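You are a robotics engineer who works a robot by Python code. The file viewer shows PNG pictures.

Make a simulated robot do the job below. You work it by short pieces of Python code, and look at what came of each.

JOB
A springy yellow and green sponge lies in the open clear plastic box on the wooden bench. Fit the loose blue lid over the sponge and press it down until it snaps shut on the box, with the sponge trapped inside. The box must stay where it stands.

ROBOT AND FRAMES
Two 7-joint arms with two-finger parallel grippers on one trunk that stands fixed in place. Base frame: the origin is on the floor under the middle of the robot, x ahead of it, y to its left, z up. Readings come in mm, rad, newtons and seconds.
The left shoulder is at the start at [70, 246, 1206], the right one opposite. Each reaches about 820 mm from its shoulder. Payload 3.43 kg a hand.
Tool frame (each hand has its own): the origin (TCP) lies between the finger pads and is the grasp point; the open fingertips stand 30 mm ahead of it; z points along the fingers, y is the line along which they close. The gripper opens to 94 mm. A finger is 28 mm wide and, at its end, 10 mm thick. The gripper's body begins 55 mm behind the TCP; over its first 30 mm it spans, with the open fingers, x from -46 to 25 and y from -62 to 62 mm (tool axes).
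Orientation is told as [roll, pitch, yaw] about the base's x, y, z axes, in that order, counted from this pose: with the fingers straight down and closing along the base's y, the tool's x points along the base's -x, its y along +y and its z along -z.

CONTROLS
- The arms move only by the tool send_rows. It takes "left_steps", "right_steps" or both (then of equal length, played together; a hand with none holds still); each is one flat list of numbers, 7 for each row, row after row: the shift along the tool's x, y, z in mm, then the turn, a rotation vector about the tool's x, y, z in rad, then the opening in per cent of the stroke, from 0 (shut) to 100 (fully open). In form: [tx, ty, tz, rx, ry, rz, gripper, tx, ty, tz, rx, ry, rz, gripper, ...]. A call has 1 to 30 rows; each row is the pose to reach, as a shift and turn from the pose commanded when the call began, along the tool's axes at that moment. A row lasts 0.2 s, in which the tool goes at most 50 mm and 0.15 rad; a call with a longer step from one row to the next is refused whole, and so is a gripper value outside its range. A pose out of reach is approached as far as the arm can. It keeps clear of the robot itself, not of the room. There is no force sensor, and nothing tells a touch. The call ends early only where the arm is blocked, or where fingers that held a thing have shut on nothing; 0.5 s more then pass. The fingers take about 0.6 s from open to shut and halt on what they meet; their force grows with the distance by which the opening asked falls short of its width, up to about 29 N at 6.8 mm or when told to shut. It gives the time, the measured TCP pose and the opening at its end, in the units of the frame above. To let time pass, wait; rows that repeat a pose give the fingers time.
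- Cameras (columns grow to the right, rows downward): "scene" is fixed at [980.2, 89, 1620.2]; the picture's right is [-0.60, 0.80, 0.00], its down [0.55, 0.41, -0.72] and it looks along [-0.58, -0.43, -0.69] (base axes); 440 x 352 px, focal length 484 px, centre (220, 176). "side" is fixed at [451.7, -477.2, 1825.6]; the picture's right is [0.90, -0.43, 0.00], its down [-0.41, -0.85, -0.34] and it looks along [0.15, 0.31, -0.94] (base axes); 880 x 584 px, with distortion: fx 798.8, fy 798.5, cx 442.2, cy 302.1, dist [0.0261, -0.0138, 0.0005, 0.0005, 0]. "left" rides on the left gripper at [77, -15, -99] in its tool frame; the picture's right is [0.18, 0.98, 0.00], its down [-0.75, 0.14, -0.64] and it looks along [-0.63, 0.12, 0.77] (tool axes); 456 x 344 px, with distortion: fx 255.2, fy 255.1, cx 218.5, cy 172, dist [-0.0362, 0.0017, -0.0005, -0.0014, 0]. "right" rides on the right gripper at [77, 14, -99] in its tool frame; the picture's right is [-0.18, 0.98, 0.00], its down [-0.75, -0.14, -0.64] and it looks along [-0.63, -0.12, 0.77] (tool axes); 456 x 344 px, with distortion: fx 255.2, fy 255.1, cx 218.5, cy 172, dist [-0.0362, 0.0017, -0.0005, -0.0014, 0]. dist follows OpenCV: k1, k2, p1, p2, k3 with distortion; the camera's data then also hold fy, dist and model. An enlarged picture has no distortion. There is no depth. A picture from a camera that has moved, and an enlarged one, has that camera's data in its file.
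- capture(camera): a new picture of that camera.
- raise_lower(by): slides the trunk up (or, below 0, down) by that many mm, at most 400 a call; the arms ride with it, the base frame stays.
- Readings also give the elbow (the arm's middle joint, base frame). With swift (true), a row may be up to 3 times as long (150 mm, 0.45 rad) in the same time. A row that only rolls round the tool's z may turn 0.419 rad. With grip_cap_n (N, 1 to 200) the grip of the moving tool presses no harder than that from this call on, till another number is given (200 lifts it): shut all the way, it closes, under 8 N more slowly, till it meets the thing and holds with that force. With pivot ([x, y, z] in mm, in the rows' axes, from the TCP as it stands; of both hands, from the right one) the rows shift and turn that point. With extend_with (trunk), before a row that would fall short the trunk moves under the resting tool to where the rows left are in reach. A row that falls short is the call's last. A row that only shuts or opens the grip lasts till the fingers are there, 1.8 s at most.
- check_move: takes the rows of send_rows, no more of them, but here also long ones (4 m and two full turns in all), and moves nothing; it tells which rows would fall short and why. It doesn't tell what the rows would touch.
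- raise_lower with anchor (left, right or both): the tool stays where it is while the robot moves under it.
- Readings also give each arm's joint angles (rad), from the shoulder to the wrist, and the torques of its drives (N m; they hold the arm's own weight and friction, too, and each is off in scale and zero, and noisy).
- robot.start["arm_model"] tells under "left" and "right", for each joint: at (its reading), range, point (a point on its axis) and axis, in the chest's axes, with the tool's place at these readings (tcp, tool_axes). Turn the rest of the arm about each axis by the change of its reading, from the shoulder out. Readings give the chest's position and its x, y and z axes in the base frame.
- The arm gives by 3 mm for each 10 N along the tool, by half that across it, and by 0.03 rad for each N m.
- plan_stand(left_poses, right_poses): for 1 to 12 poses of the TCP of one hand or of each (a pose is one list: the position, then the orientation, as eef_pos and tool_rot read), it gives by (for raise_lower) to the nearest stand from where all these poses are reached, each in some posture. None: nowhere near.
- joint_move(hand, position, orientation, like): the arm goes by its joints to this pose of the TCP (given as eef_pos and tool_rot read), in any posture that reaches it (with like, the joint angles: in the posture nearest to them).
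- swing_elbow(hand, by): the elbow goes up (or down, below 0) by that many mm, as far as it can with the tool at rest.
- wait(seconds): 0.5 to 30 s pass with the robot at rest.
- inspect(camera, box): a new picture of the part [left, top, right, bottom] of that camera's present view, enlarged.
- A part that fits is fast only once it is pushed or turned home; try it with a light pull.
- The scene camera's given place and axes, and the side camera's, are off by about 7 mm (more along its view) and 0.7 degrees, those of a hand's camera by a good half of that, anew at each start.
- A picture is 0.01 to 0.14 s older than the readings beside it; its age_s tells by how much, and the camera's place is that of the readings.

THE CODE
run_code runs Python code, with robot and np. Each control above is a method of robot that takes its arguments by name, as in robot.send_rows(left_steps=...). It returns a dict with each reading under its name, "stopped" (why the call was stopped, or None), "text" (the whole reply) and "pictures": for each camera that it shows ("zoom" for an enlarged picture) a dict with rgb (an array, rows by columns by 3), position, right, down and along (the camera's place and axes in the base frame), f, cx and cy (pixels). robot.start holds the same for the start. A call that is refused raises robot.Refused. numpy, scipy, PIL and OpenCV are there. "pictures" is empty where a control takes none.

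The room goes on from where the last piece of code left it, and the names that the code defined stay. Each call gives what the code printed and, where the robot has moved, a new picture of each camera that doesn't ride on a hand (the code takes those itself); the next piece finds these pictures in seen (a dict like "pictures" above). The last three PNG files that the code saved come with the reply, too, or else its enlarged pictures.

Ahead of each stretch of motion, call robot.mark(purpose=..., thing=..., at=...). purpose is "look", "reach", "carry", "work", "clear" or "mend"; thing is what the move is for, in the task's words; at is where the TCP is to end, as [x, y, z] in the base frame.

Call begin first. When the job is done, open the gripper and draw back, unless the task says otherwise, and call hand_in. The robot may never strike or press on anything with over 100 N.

Request:
begin()

```text
The code runs in /workdir/runs/start0.
time: 0.0
left_eef_pos: [487.2, -28.1, 1195.1]
left_tool_rot: [0.0, 0.0, 0.001]
left_gripper_width: 94.0
left_joint angles: [2.574, -0.108, 0.738, 1.311, 0.169, -1.6, 1.241]
left_joint torques: [14.16, 7.01, 1.62, -7.28, 0.08, -0.08, -0.11]
left_elbow: [241.9, 193.9, 1433.8]
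right_eef_pos: [343.9, -400.3, 1183.0]
right_tool_rot: [0.0, -0.001, -0.001]
right_gripper_width: 94.0
right_joint angles: [2.365, 1.623, 1.33, 2.131, 0.586, 2.829, 2.457]
right_joint torques: [8.4, -6.41, 7.56, -1.09, 0.01, -0.05, -0.02]
right_elbow: [84.8, -536.2, 1211.3]
trunk travel left (down, up): [-786.0, 54.0]
chest position: [0.2, 0.1, 1206.3]
chest axes: [[1.0, 0.0004, -0.0001], [-0.0004, 1.0, 0.0002], [0.0001, -0.0002, 1.0]]
at 0 s; pictures: scene, side
```

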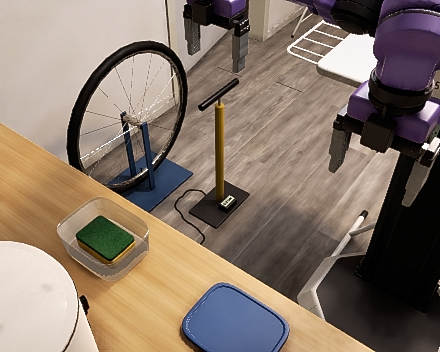

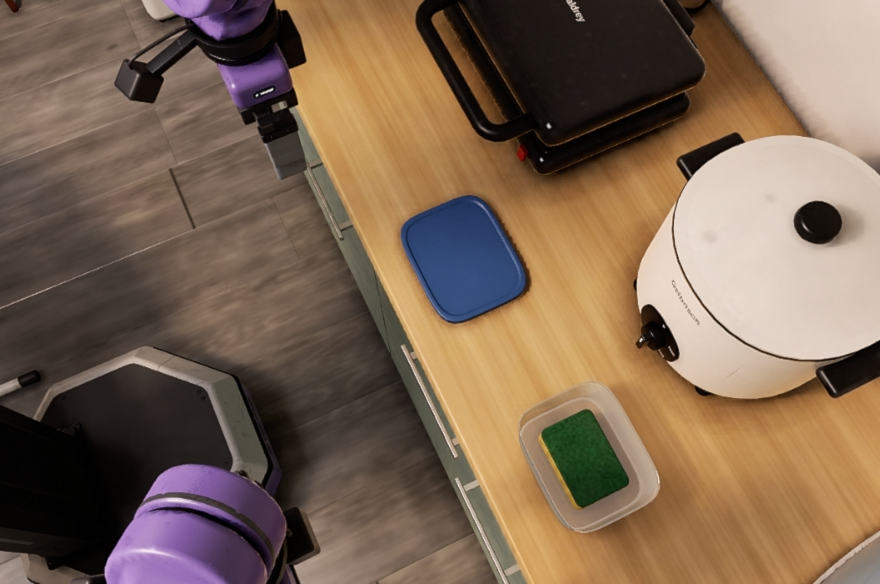

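```python
import numpy as np, cv2
from PIL import Image
print(robot.start.keys())
for k,p in robot.start['pictures'].items():
    print(k,{a:b for a,b in p.items() if a!='rgb'})
print(robot.start['arm_model'])
Z={}
Z['side_lid']=robot.inspect(camera='side',box=[385,180,545,340])
Z['side_box']=robot.inspect(camera='side',box=[500,370,680,550])
Z['scene_box']=robot.inspect(camera='scene',box=[45,185,165,295])
for k,v in Z.items():
    p=v['pictures']['zoom'];print(k,p['rgb'].shape,{a:b for a,b in p.items() if a!='rgb'})
```

```text
dict_keys(['stopped', 'text', 'time', 'left_eef_pos', 'left_tool_rot', 'left_gripper_width', 'left_joint angles', 'left_joint torques', 'left_elbow', 'right_eef_pos', 'right_tool_rot', 'right_gripper_width', 'right_joint angles', 'right_joint torques', 'right_elbow', 'trunk travel left (down, up)', 'chest position', 'chest axes', 'pictures', 'arm_model'])
scene {'position': array([ 980.2,   89. , 1620.2]), 'right': array([-0.5967,  0.8024,  0.    ]), 'down': array([ 0.5547,  0.4125, -0.7226]), 'along': array([-0.5798, -0.4312, -0.6913]), 'f': 483.6, 'cx': 220.0, 'cy': 176.0, 'age_s': 0.02}
right {'position': array([ 268. , -385.8, 1283. ]), 'right': array([ 1.843e-01,  9.829e-01, -5.000e-04]), 'down': array([ 0.7534, -0.141 ,  0.6423]), 'along': array([ 0.6311, -0.1187, -0.7665]), 'f': 255.2, 'cx': 218.5, 'cy': 172.0, 'fy': 255.1, 'dist': array([-0.0362,  0.0017, -0.0005, -0.0014,  0.    ]), 'model': 'radial', 'age_s': 0.035}
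left {'position': array([ 411. ,  -43.3, 1297.2]), 'right': array([-1.859e-01,  9.826e-01, -4.000e-04]), 'down': array([0.7537, 0.143 , 0.6414]), 'along': array([ 0.6303,  0.1189, -0.7672]), 'f': 255.2, 'cx': 218.5, 'cy': 172.0, 'fy': 255.1, 'dist': array([-0.0362,  0.0017, -0.0005, -0.0014,  0.    ]), 'model': 'radial', 'age_s': 0.019}
side {'position': array([ 451.7, -477.2, 1825.6]), 'right': array([ 0.9006, -0.4347,  0.    ]), 'down': array([-0.409 , -0.8473, -0.3387]), 'along': array([ 0.1473,  0.3051, -0.9409]), 'f': 798.8, 'cx': 442.2, 'cy': 302.1, 'fy': 798.5, 'dist': array([ 0.0261, -0.0138,  0.0005,  0.0005,  0.    ]), 'model': 'radial', 'age_s': 0.016}
{'left': {'at': [2.57366, -0.10804, 0.73758, 1.31004, 0.16842, -1.60099, 1.24058], 'range': [[-1.15192, 2.96706], [-0.40143, 2.56563], [-2.56563, 2.56563], [0.03491, 2.51327], [-2.86234, 2.86234], [-2.86234, 2.86234], [-3.00197, 3.00197]], 'point': [[69.9, 177.3, 0.0], [69.9, 246.5, 0.0], [116.3, 237.2, 72.8], [242.0, 195.5, 229.1], [328.1, 125.5, 232.3], [488.0, -27.8, 180.6], [488.0, -27.8, 125.6]], 'axis': [[0.0, -1.0, 0.0002], [-0.8431, 0.0001, 0.5378], [-0.5347, 0.1076, -0.8382], [0.6099, 0.7357, -0.2946], [-0.703, 0.6739, 0.2274], [-0.8191, -0.281, 0.5001], [-0.0002, 0.0001, 1.0]], 'slides': [False, False, False, False, False, False, False], 'tcp': [488.0, -27.8, -9.4], 'tool_axes': [[-1.0, -0.0004, -0.0002], [-0.0004, 1.0, -0.0001], [0.0002, -0.0001, -1.0]]}, 'right': {'at': [2.36457, 1.62281, 1.32942, 2.13105, 0.58713, 2.82953, 2.45812], 'range': [[-1.15192, 2.96706], [-0.40143, 2.56563], [-2.56563, 2.56563], [0.03491, 2.51327], [-2.86234, 2.86234], [-2.86234, 2.86234], [-3.00197, 3.00197]], 'point': [[69.9, -176.8, 0.1], [69.9, -246.0, 0.1], [66.7, -332.8, -3.1], [84.5, -536.7, 5.0], [176.2, -510.3, 61.9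], [344.4, -399.4, 167.3], [344.4, -399.4, 112.3]], 'axis': [[0.0, -1.0, 0.0002], [0.713, -0.0001, -0.7011], [-0.0365, -0.9987, -0.0369], [-0.525, -0.0123, 0.851], [0.7397, 0.4879, 0.4634], [0.5467, 0.6715, -0.5002], [0.0001, -0.0002, -1.0]], 'slides': [False, False, False, False, False, False, False], 'tcp': [344.4, -399.4, -22.7], 'tool_axes': [[-1.0, -0.0004, -0.0001], [-0.0004, 1.0, -0.0002], [0.0001, -0.0002, -1.0]]}}
side_lid (580, 880, 3) {'position': array([ 451.7, -477.2, 1825.6]), 'right': array([ 0.9006, -0.4347,  0.    ]), 'down': array([-0.409 , -0.8473, -0.3387]), 'along': array([ 0.1473,  0.3051, -0.9409]), 'f': 2897.3, 'cx': 357.3, 'cy': 442.8, 'age_s': 0.016}
side_box (580, 880, 3) {'position': array([ 451.7, -477.2, 1825.6]), 'right': array([ 0.9006, -0.4347,  0.    ]), 'down': array([-0.409 , -0.8473, -0.3387]), 'along': array([ 0.1473,  0.3051, -0.9409]), 'f': 2582.2, 'cx': -36.4, 'cy': -219.0, 'age_s': 0.016}
scene_box (352, 440, 3) {'position': array([ 980.2,   89. , 1620.2]), 'right': array([-0.5967,  0.8024,  0.    ]), 'down': array([ 0.5547,  0.4125, -0.7226]), 'along': array([-0.5798, -0.4312, -0.6913]), 'f': 1547.4, 'cx': 588.0, 'cy': -28.8, 'age_s': 0.02}
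at 0 s; pictures: 002_zoom.png, 003_zoom.png, 004_zoom.png
```

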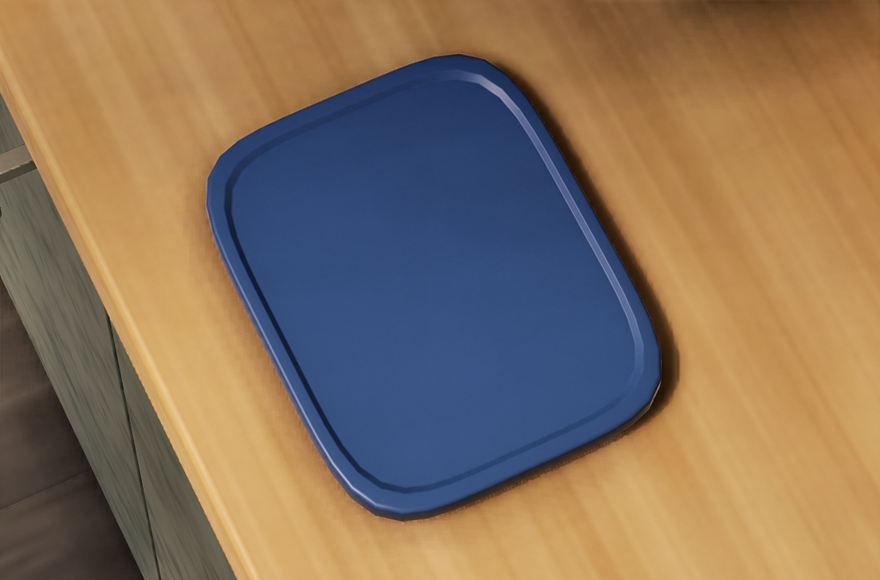

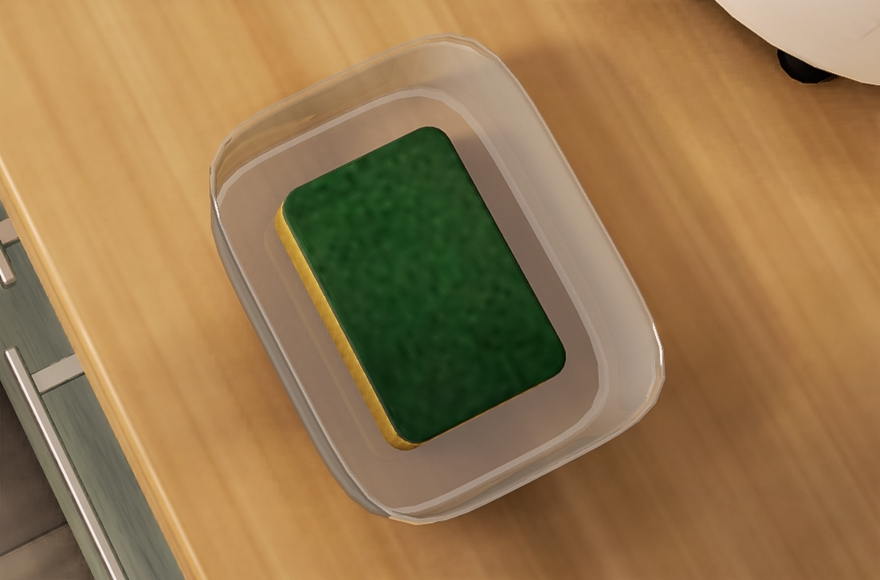

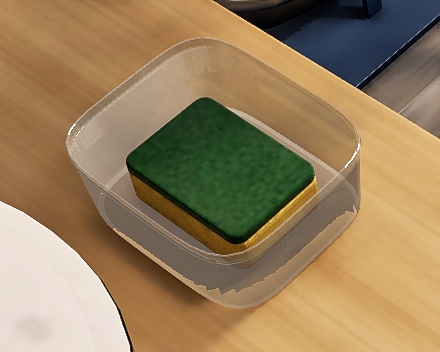

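```python
Z['scene_lid']=robot.inspect(camera='scene',box=[175,262,295,352])
Image.fromarray(Z['scene_lid']['pictures']['zoom']['rgb']).resize((1100,880),Image.LANCZOS).save('a.png')
for c in ['left','right']:
    Z[c]=robot.capture(camera=c)
    Image.fromarray(Z[c]['pictures'][c]['rgb']).resize((912,688),Image.LANCZOS).save(c+'.png')
print({a:b for a,b in Z['scene_lid']['pictures']['zoom'].items() if a!='rgb'})
```

```text
{'position': array([ 980.2,   89. , 1620.2]), 'right': array([-0.5967,  0.8024,  0.    ]), 'down': array([ 0.5547,  0.4125, -0.7226]), 'along': array([-0.5798, -0.4312, -0.6913]), 'f': 1773.0, 'cx': 165.0, 'cy': -293.3, 'age_s': 0.02}
at 0 s; pictures: a.png, left.png, right.png
```

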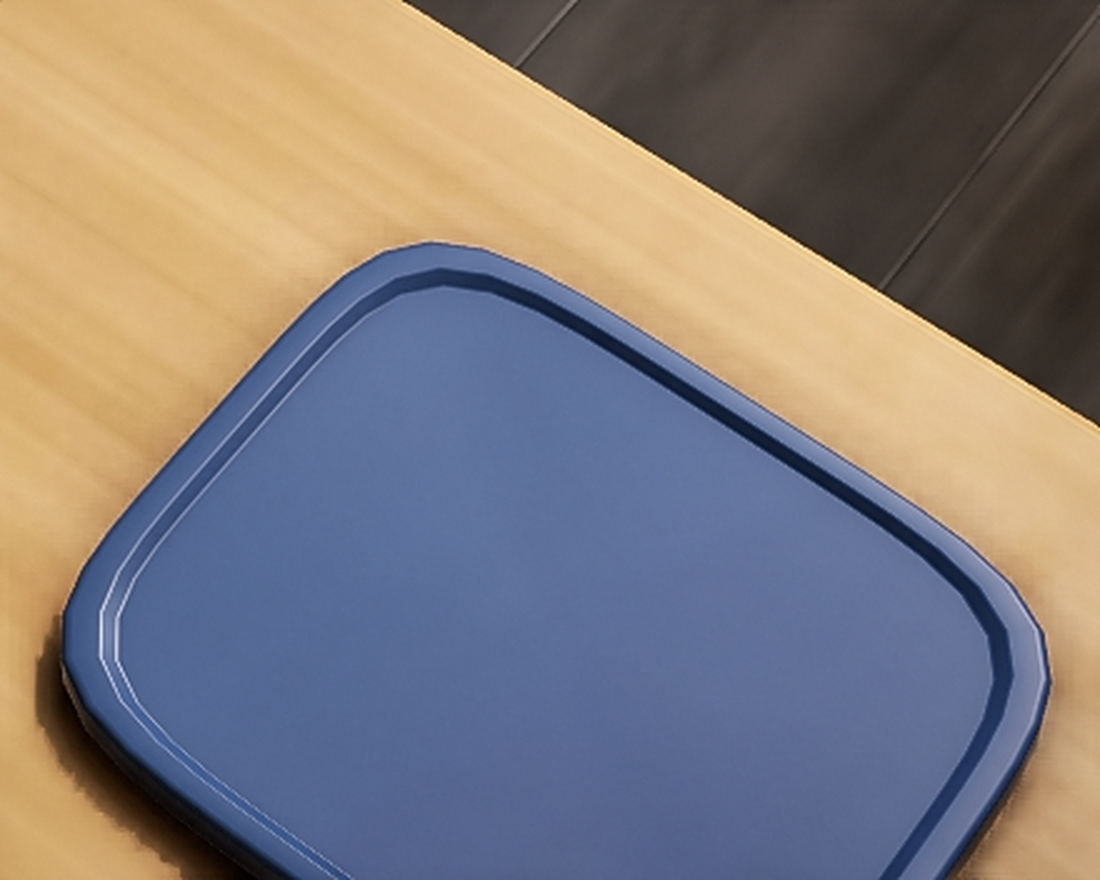

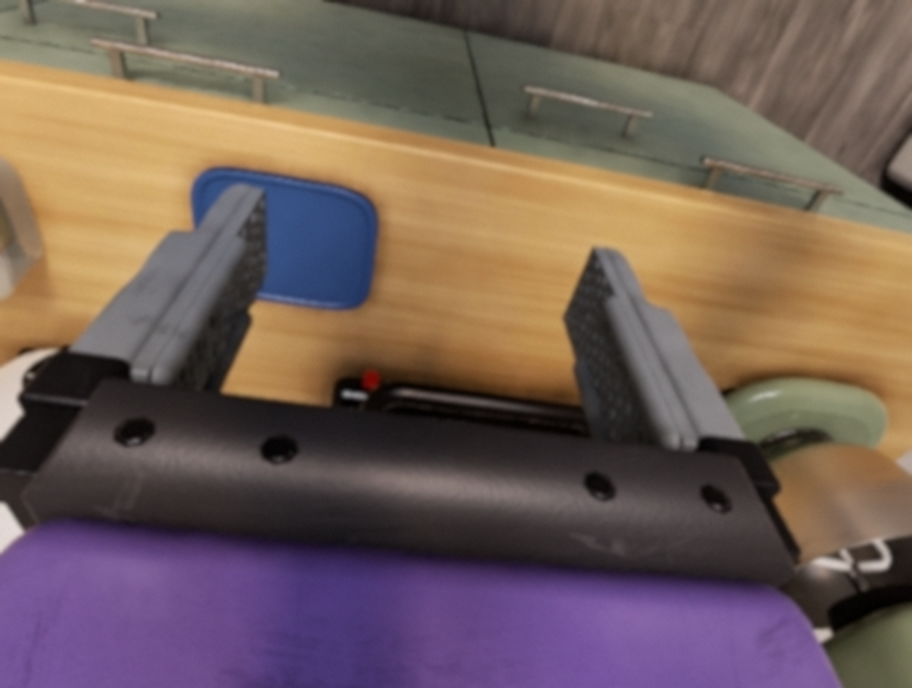

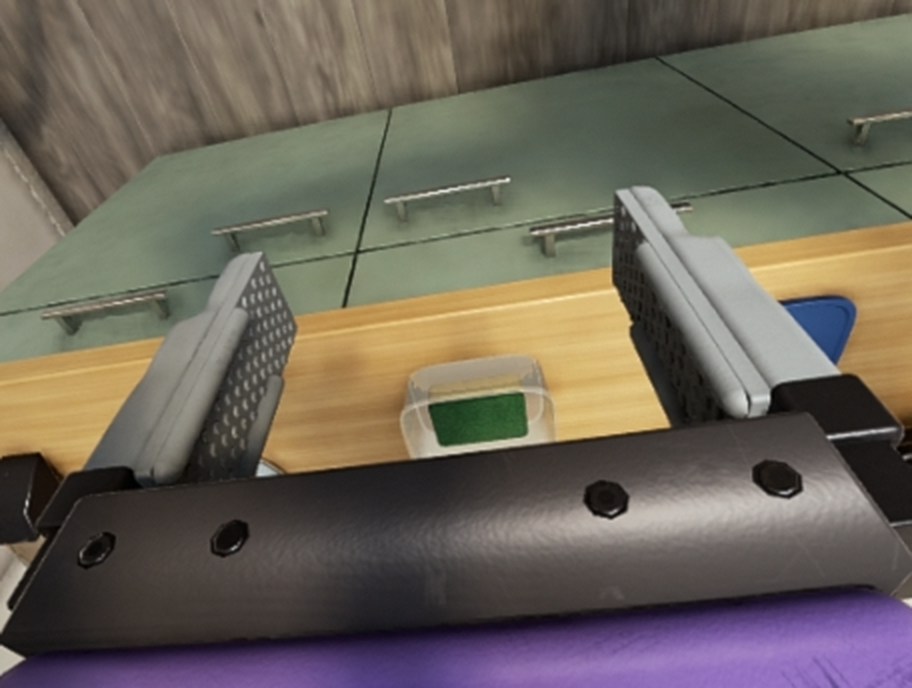

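```python
def P(k):
    d=Z[k]['pictures']; return d['zoom'] if 'zoom' in d else list(d.values())[0]
def ray(p,u,v):
    fy=p.get('fy',p['f'])
    if 'dist' in p:
        K=np.array([[p['f'],0,p['cx']],[0,fy,p['cy']],[0,0,1]])
        x,y=cv2.undistortPoints(np.array([[[u,v]]],float),K,np.array(p['dist']))[0,0]
    else:
        x,y=(u-p['cx'])/p['f'],(v-p['cy'])/fy
    d=x*p['right']+y*p['down']+p['along']
    return np.array(p['position'],float),d/np.linalg.norm(d)
def onz(p,u,v,z):
    o,d=ray(p,u,v); return o+d*(z-o[2])/d[2]
def proj(p,X):
    X=np.atleast_2d(X)-p['position']
    C=np.stack([X@p['right'],X@p['down'],X@p['along']],1)
    fy=p.get('fy',p['f'])
    K=np.array([[p['f'],0,p['cx']],[0,fy,p['cy']],[0,0,1]])
    return cv2.projectPoints(C,np.zeros(3),np.zeros(3),K,np.array(p.get('dist',np.zeros(5)),float))[0][:,0]
def tri(*obs):
    A=np.zeros((3,3));b=np.zeros(3);R=[]
    for p,u,v in obs:
        o,d=ray(p,u,v);M=np.eye(3)-np.outer(d,d);A+=M;b+=M@o;R.append((o,M))
    X=np.linalg.solve(A,b)
    return X.round(1),[round(float(np.linalg.norm(M@(X-o))),1) for o,M in R]
np.set_printoptions(suppress=True,precision=3,linewidth=150)
sb,cb,sl,cl=P('side_box'),P('scene_box'),P('side_lid'),P('scene_lid')
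# sponge corners
for a,b in [((288,196),(314,174)),((435,128),(241,240)),((563,365),(127,161)),((412,441),(206,98))]:
    print(tri((sb,*a),(cb,*b)))
# lid inner
for a,b in [((383,489),(440/2.5,285/2.5)),((226,180),(992/2.5,660/2.5)),((634,375),(118/2.5,635/2.5))]:
    print(tri((sl,*a),(cl,*b)))
Z['r_box']=robot.inspect(camera='right',box=[190,165,290,240])
Z['l_lid']=robot.inspect(camera='left',box=[85,70,200,160])
```

```text
(array([ 626.4, -372.2,  924.4]), [2.2, 2.2])
(array([ 684.2, -373. ,  923.9]), [2.9, 2.9])
(array([ 683.7, -464.9,  924.9]), [1.9, 1.9])
(array([ 624. , -464. ,  925.9]), [2.7, 2.7])
(array([ 596.4, -192.7,  895.5]), [2.3, 2.3])
(array([598.5, -66.4, 894.8]), [0.1, 0.1])
(array([ 691.1, -194.2,  899.4]), [2.4, 2.4])
at 0 s; pictures: 008_zoom.png, 009_zoom.png
```

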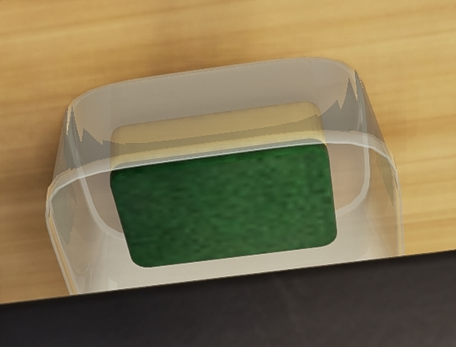

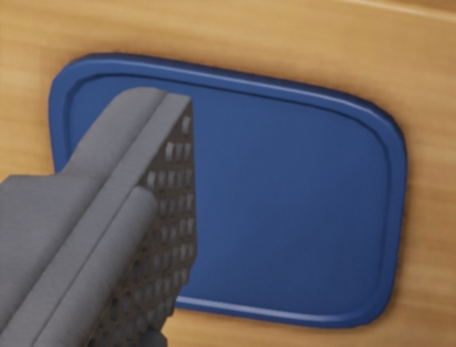

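```python
def rect(p,z,x0,x1,y0,y1,s=4,grid=20):
    # top view: up = +x, left = +y
    H=int((x1-x0)*s);W=int((y1-y0)*s)
    xs=x1-(np.arange(H)+.5)/s; ys=y1-(np.arange(W)+.5)/s
    XX,YY=np.meshgrid(xs,ys,indexing='ij')
    uv=proj(p,np.stack([XX.ravel(),YY.ravel(),np.full(XX.size,z)],1)).reshape(H,W,2).astype(np.float32)
    im=cv2.remap(p['rgb'],uv[...,0],uv[...,1],cv2.INTER_CUBIC)
    if grid:
        ov=im.copy()
        for x in range(int(np.ceil(x0/grid))*grid,int(x1)+1,grid):
            r=int((x1-x)*s);cv2.line(ov,(0,r),(W,r),(255,255,255),1)
        for y in range(int(np.ceil(y0/grid))*grid,int(y1)+1,grid):
            c=int((y1-y)*s);cv2.line(ov,(c,0),(c,H),(255,255,255),1)
        im=cv2.addWeighted(im,.75,ov,.25,0)
        for x in range(int(np.ceil(x0/grid))*grid,int(x1)+1,grid):
            cv2.putText(im,str(x),(2,int((x1-x)*s)-2),0,.4,(255,255,255),1)
        for y in range(int(np.ceil(y0/grid))*grid,int(y1)+1,grid):
            cv2.putText(im,str(y),(int((y1-y)*s)+2,12),0,.4,(255,255,255),1)
    return im
Image.fromarray(np.hstack([rect(sl,897,520,730,-230,-30),rect(cl,897,520,730,-230,-30)])).save('a.png')
Image.fromarray(np.hstack([rect(sb,950,560,740,-520,-320,3),rect(cb,950,560,740,-520,-320,3),rect(P('r_box'),950,560,740,-520,-320,3)])).save('b.png')
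Image.fromarray(rect(robot.start['pictures']['side'],890,450,1100,-750,200,1.3,50)).save('c.png')
```

```text
at 0 s; pictures: a.png, b.png, c.png
```

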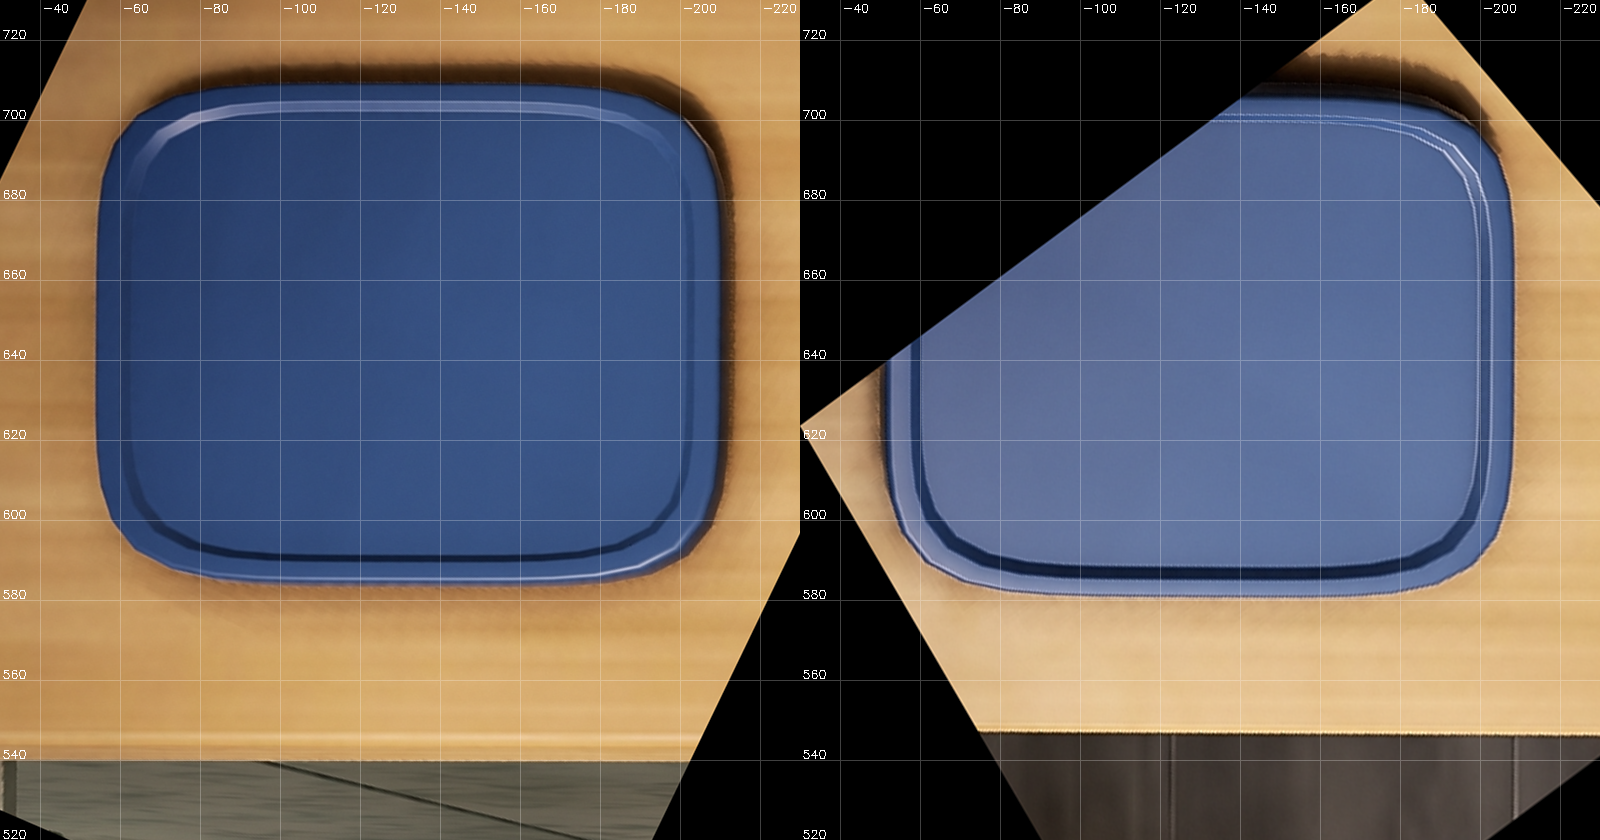

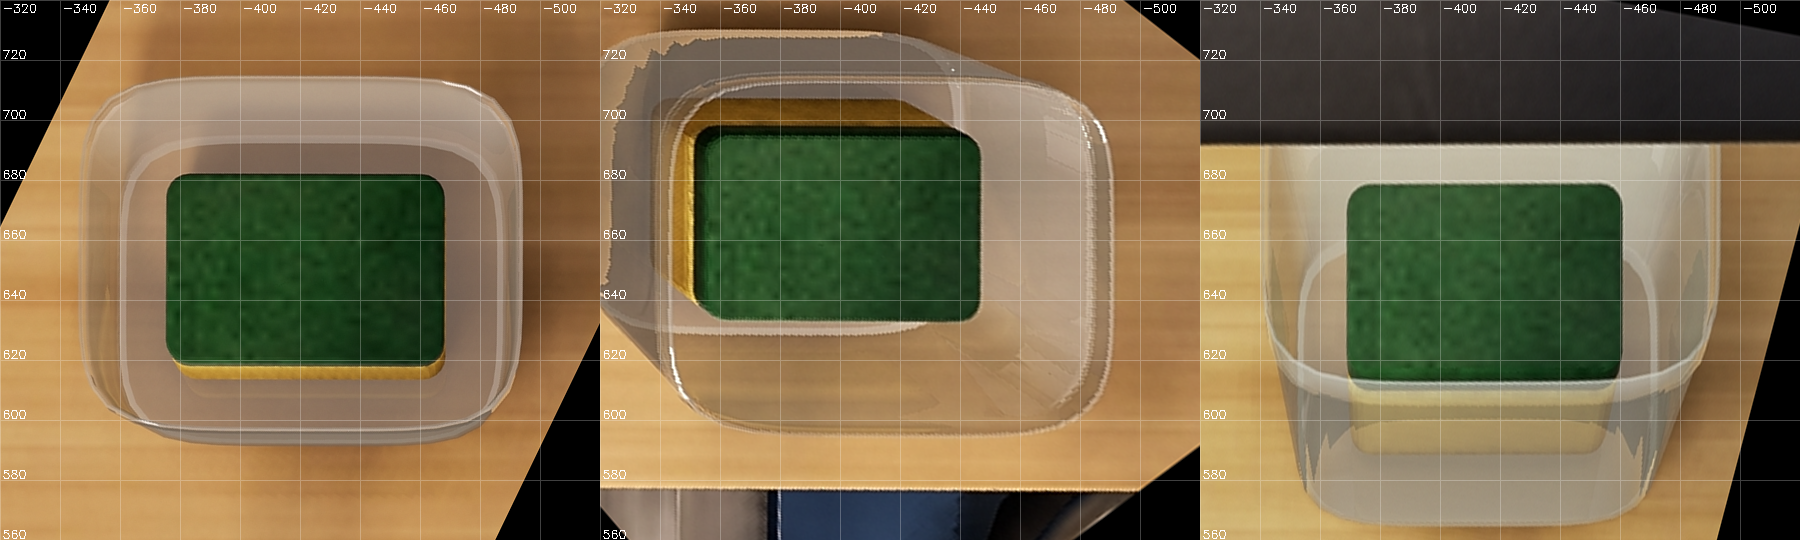

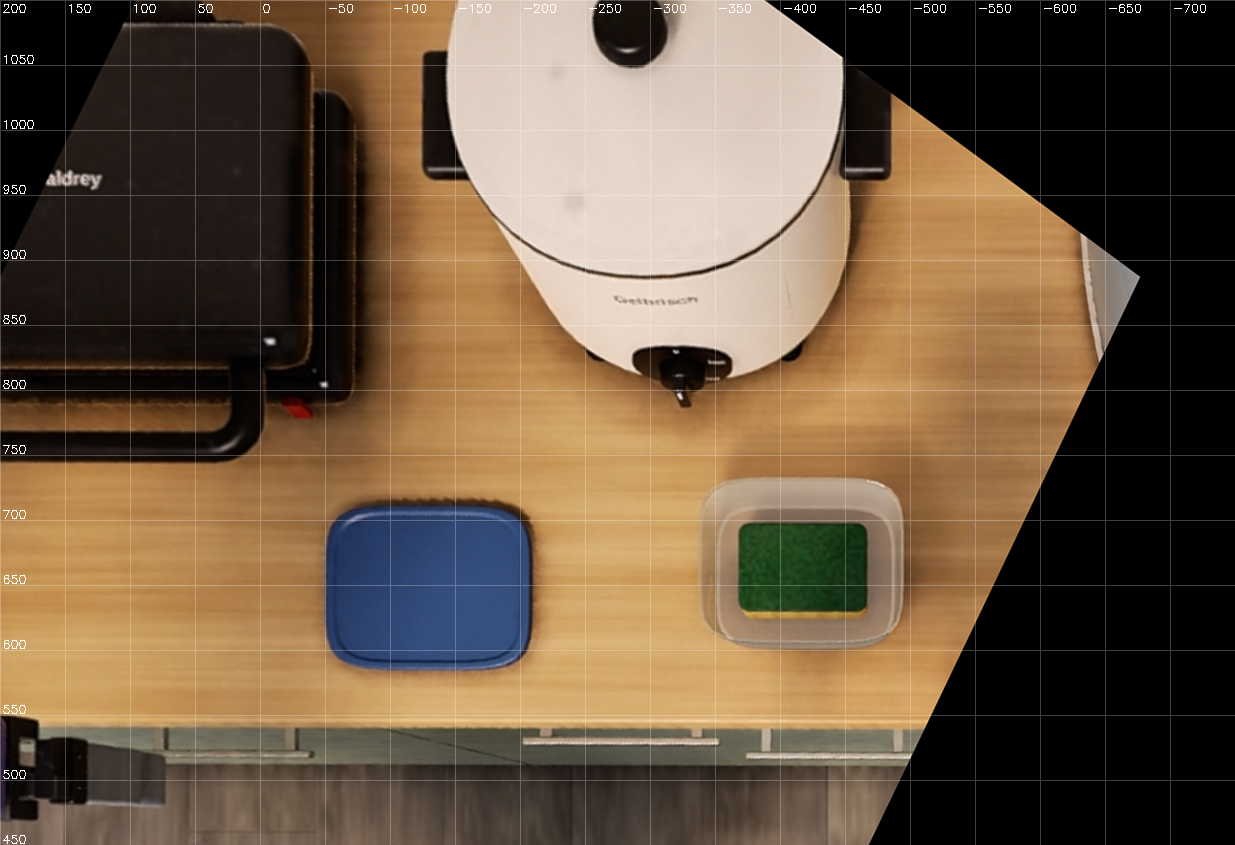

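```python
Z['side_lf']=robot.inspect(camera='side',box=[220,85,350,190])
Z['scene_lf']=robot.inspect(camera='scene',box=[320,110,440,215])
Z['scene_rf']=robot.inspect(camera='scene',box=[170,5,265,80])
Image.fromarray(P('side_lf')['rgb']).save('a.png')
Image.fromarray(P('scene_lf')['rgb']).resize((1100,880),Image.LANCZOS).save('b.png')
Image.fromarray(P('scene_rf')['rgb']).resize((1100,880),Image.LANCZOS).save('c.png')
print(Z['side_lf']['text'])
```

```text
5.54 times; it has an f, cx and cy of its own
at 0 s; pictures: a.png, b.png, c.png
```

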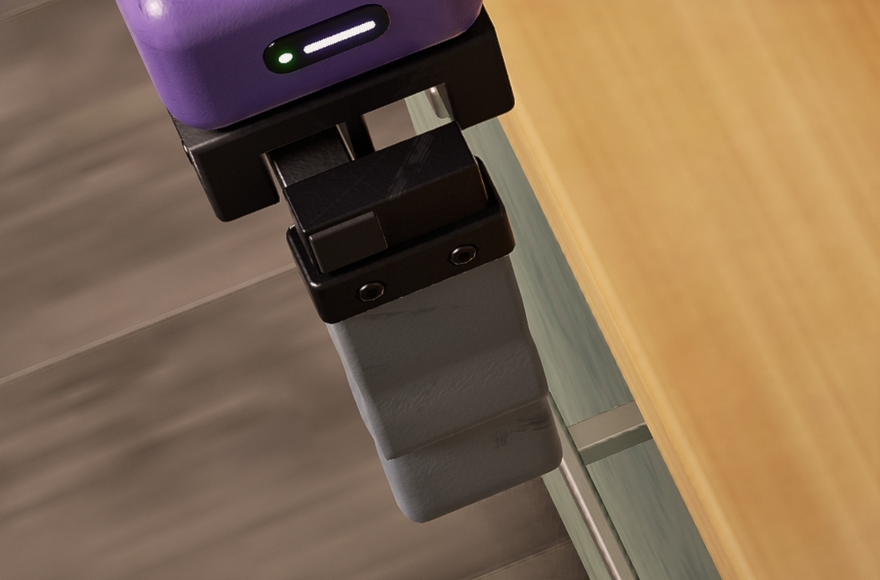

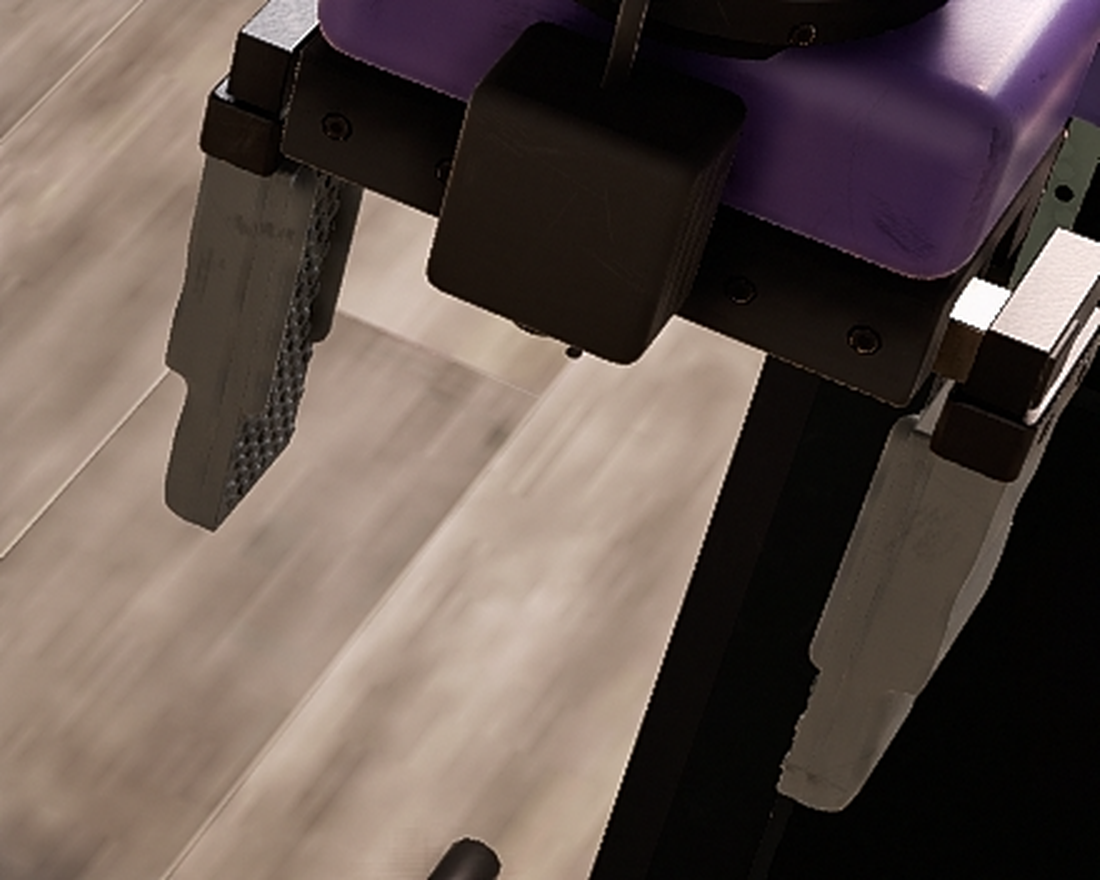

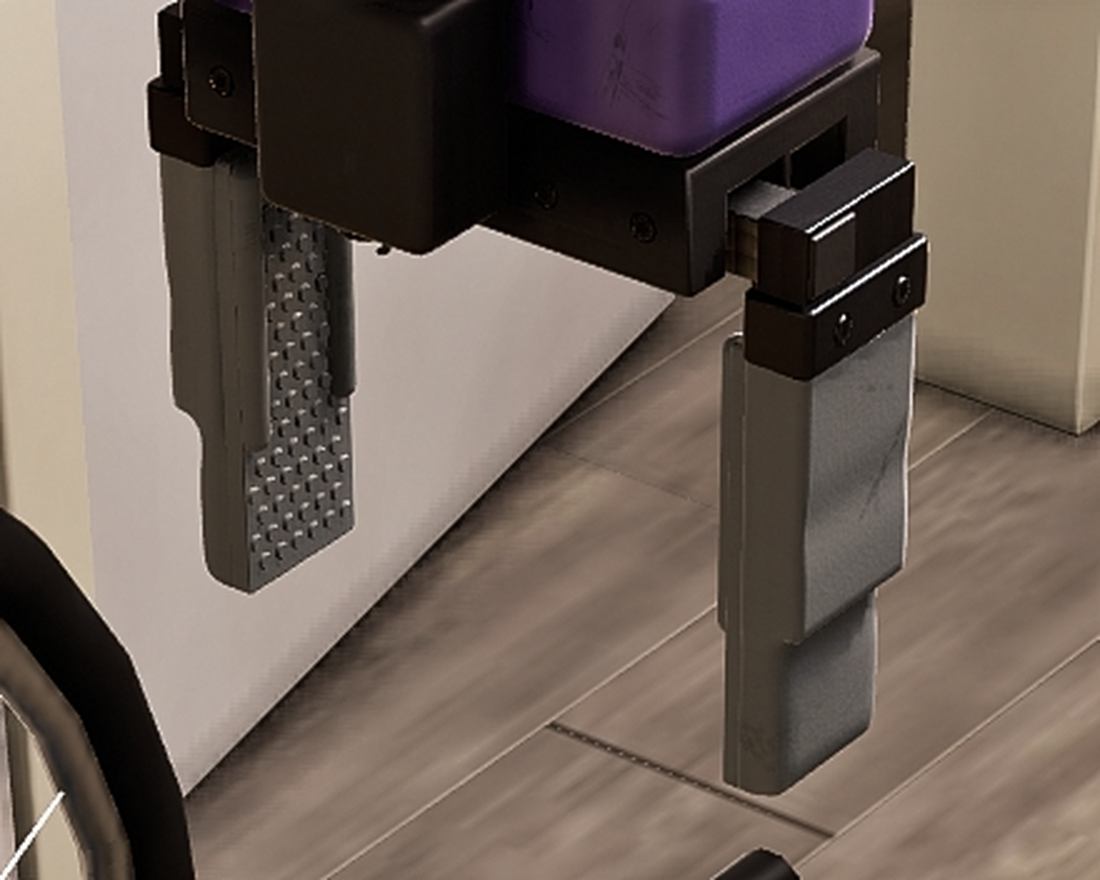

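```python
from scipy.spatial.transform import Rotation as Rot
R0=np.diag([-1.,1,-1])
def toR(rpy): return Rot.from_euler('xyz',rpy).as_matrix()@R0
def torpy(R): return Rot.from_matrix(R@R0.T).as_euler('xyz')
def pose(r,h): return np.array(r[h+'_eef_pos'],float),toR(r[h+'_tool_rot'])
def draw_f(p,pos,R,w,s=1):
    im=cv2.resize(p['rgb'],None,fx=s,fy=s,interpolation=cv2.INTER_CUBIC)
    for sg in (1,-1):
        pts=np.array([[14,sg*w/2,30],[-14,sg*w/2,30],[-14,sg*(w/2+10),30],[14,sg*(w/2+10),30]])
        uv=proj(p,pos+pts@R.T)*s
        cv2.polylines(im,[np.round(uv*16).astype(np.int32)],True,(255,0,0),1,cv2.LINE_AA,4)
    return im
S=robot.start
Z['r_f']=robot.inspect(camera='right',box=[90,70,370,240])
Z['l_f']=robot.inspect(camera='left',box=[80,70,360,240])
a=draw_f(P('scene_lf'),*pose(S,'left'),94,2);b=draw_f(P('scene_rf'),*pose(S,'right'),94,2)
Image.fromarray(np.hstack([a,b])).save('a.png')
Image.fromarray(draw_f(P('side_lf'),*pose(S,'left'),94,1)).save('b.png')
a=draw_f(P('l_f'),*pose(S,'left'),94,2);b=draw_f(P('r_f'),*pose(S,'right'),94,2)
Image.fromarray(np.hstack([a,b])).save('c.png')
for h in ('left','right'):
    pos,R=pose(S,h);p=S['pictures'][h]
    print(h,R.T@(p['position']-pos),R.T@p['right'],R.T@p['down'],R.T@p['along'])
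print(Z['left'].keys())
```

```text
left [  76.215  -15.124 -102.1  ] [0.185 0.983 0.   ] [-0.754  0.142 -0.641] [-0.63   0.118  0.767]
right [  75.814   14.424 -100.076] [-0.183  0.983  0.001] [-0.754 -0.14  -0.642] [-0.63  -0.118  0.767]
dict_keys(['stopped', 'text', 'taken', 'pictures'])
at 0 s; pictures: a.png, b.png, c.png
```

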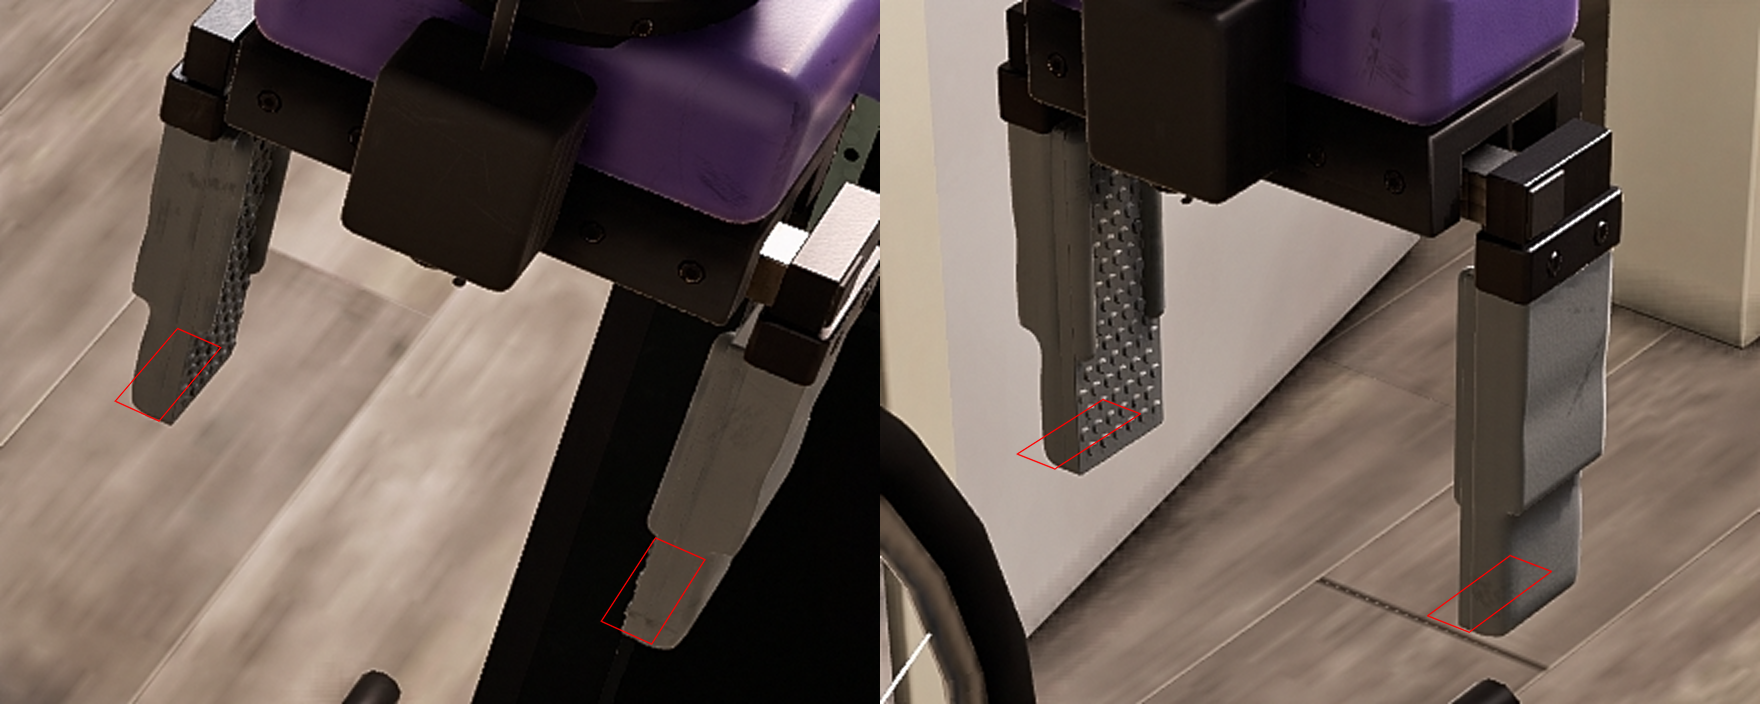

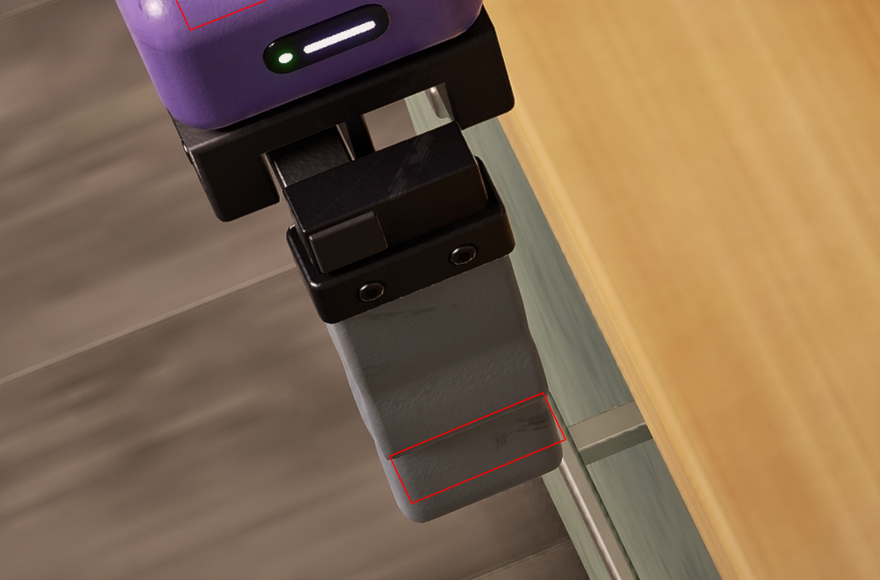

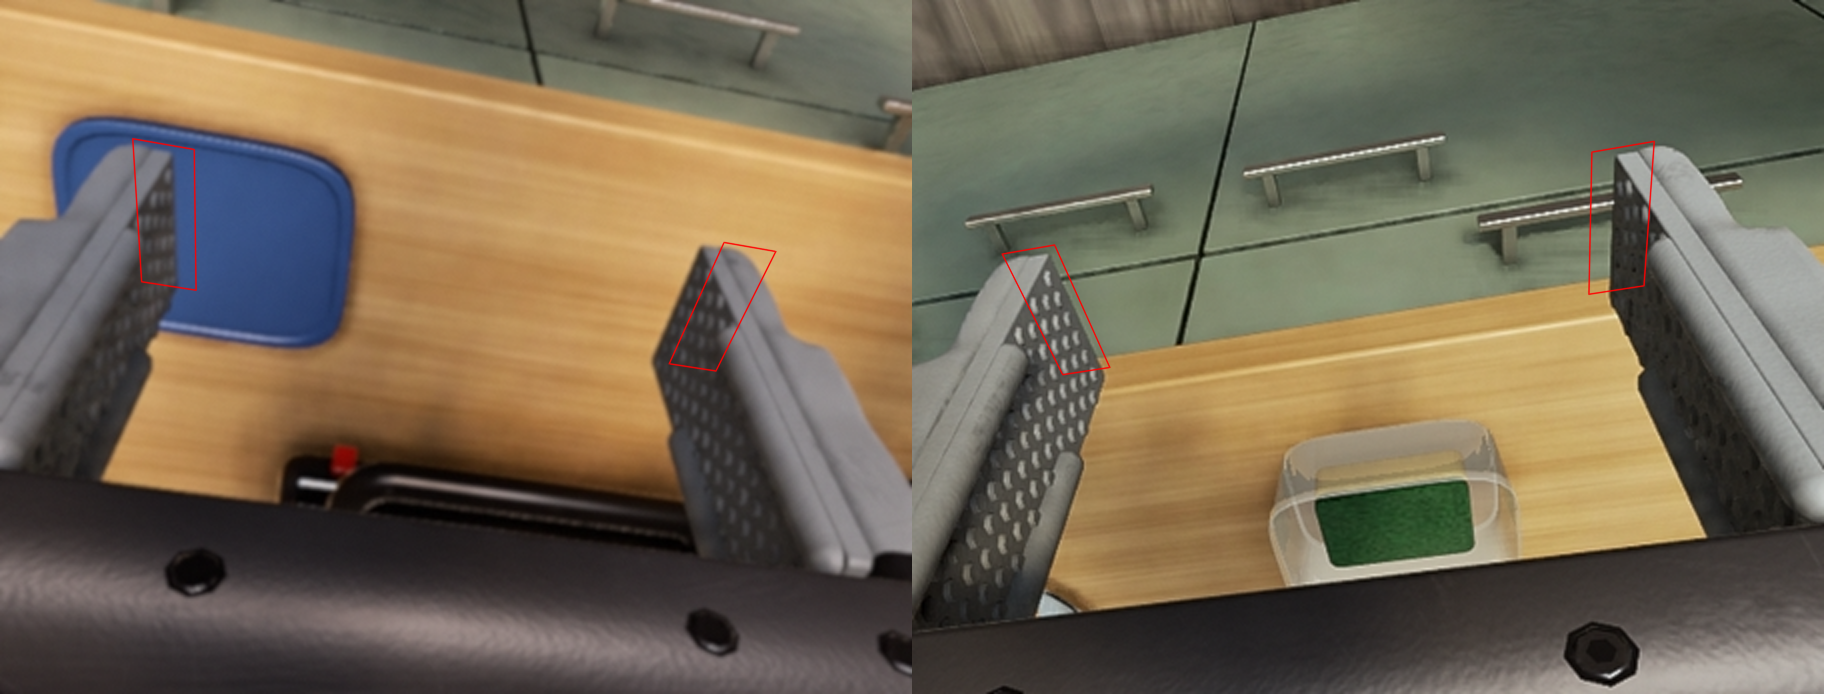

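```python
from scipy.optimize import least_squares
from scipy.spatial.transform import Slerp
CM={'left':np.array([76.7,-14.6,-99.3]),'right':np.array([76.7,14.4,-99.3])}
def camR(p): 
    M=np.stack([p['right'],p['down'],p['along']],1);U,_,Vt=np.linalg.svd(M);return U@Vt
CR={h:pose(S,h)[1].T@camR(S['pictures'][h]) for h in CM}
def tcp_from_cam(p,h):
    R=camR(p)@CR[h].T; return p['position']-R@CM[h],R
cmd={h:list(tcp_from_cam(S['pictures'][h],h))+[100.] for h in CM}
print(cmd)
def rows(h,traj):
    p0,Ra,_=cmd[h];out=[]
    for p,R,g in traj:
        out+=list(Ra.T@(p-p0))+list(Rot.from_matrix(Ra.T@R).as_rotvec())+[float(np.clip(g,0,100))]
    return [float(x) for x in out]
def ease(n,a=0.25):
    t=np.linspace(0,1,2001);v=np.minimum(1,np.minimum(t,1-t)/a);s=np.cumsum(v);s/=s[-1]
    return np.interp(np.arange(1,n+1)/n,t,s)
def path(start,pts,R1,g1,n,a=0.25):
    from math import comb
    p0,Ra,g0=start;C=np.array([p0]+list(pts),float);k=len(C)-1
    rv=Rot.from_matrix(Ra.T@R1).as_rotvec()
    return [(sum(comb(k,i)*s**i*(1-s)**(k-i)*C[i] for i in range(k+1)),Ra@Rot.from_rotvec(rv*s).as_matrix(),g0+(g1-g0)*s) for s in ease(n,a)]
LOG=[]
def go(left=None,right=None,check=False,**kw):
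    a={}
    if left:a['left_steps']=rows('left',left)
    if right:a['right_steps']=rows('right',right)
    if check:
        r=robot.check_move(**a);print(r['text']);return r
    r=robot.send_rows(**a,**kw);LOG.append(r)
    if left:cmd['left']=list(left[-1])
    if right:cmd['right']=list(right[-1])
    print('stopped',r['stopped'],'t',r['time'])
    for h in a:
        h=h[:-6];p,R=pose(r,h)
        print(h,'cmd',cmd[h][0],'read',p,'drot',Rot.from_matrix(R@cmd[h][1].T).as_rotvec(),'w',r[h+'_gripper_width'],'\n q',r[h+'_joint angles'],'tau',r[h+'_joint torques'],'elbow',r[h+'_elbow'])
    print('chest',r['chest position'])
    return r
def Rz(a):return Rot.from_euler('z',a,degrees=True).as_matrix()
def Ry(a):return Rot.from_euler('y',a,degrees=True).as_matrix()
def Rx(a):return Rot.from_euler('x',a,degrees=True).as_matrix()
RL=Rz(-30)@Ry(-36)@R0
print(RL)
tipL=np.array([660,-132,935.])
TL=path(cmd['left'],[tipL-30*RL[:,2]+[0,0,120],tipL-30*RL[:,2]],RL,55,20)
RA=np.array([[0,0,1],[1,0,0],[0,1,0.]]) # camera left, y up
RB=np.array([[0,0,1],[-1,0,0],[0,-1,0.]]) # camera right, y down
for RR in (RA,RB):
    TR=path(cmd['right'],[[420,-132,895]],RR,50,20)
    go(left=TL,right=TR,check=True)
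    ex=[(np.array(x,float),RR,50) for x in ([505,-132,895],[505,-132,1000],[590,-420,1000],[590,-420,965],[540,-420,965])]
    go(right=TR+ex,check=True)
go(left=TL+[(TL[-1][0]+[0,0,-45],RL,55),(TL[-1][0]+[-75,0,-45],RL,55)],check=True)
```

```text
{'left': [array([ 487.685,  -28.623, 1197.9  ]), array([[-1.   , -0.001, -0.   ],
       [-0.001,  1.   ,  0.   ],
       [-0.   , -0.   , -1.   ]]), 100.0], 'right': [array([ 344.785, -400.277, 1183.777]), array([[-1.   ,  0.001,  0.001],
       [ 0.001,  1.   , -0.   ],
       [-0.001, -0.   , -1.   ]]), 100.0]}
[[-0.701  0.5    0.509]
 [ 0.405  0.866 -0.294]
 [-0.588  0.    -0.809]]
right hand would fall short: row 5, 6, 7, 8, 9, 10, 11, 12, 13, 14, 15, 16, 17, 18, 19, 20 (row 5: joint 1, 7 at its end (1 is at the shoulder); short by 5.0 mm and 0.017 rad; another posture of the arm reaches the last pose; with extend_with the robot looks for a place from which the rows are in reach)
right hand would fall short: row 5, 6, 7, 8, 9, 10, 11, 12, 13, 14, 15, 16, 17, 18, 19, 20, 21, 22, 23, 24, 25 (row 5: joint 1, 7 at its end (1 is at the shoulder); short by 5.0 mm and 0.017 rad; another posture of the arm reaches the last pose; with extend_with the robot looks for a place from which the rows are in reach)
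right hand would fall short: row 7, 8, 9, 10, 11, 12, 13, 14, 15, 16, 17, 18, 19, 20 (row 7: joint 4 at its end (1 is at the shoulder); short by 26.0 mm and 0.14 rad; another posture of the arm reaches the last pose; with extend_with the robot looks for a place from which the rows are in reach)
right hand would fall short: row 7, 8, 9, 10, 11, 12, 13, 14, 15, 16, 17, 18, 19, 20, 21, 22, 23, 24, 25 (row 7: joint 4 at its end (1 is at the shoulder); short by 26.0 mm and 0.14 rad; another posture of the arm reaches the last pose; with extend_with the robot looks for a place from which the rows are in reach)
every row is in reach
at 0 s; pictures: scene, side
```

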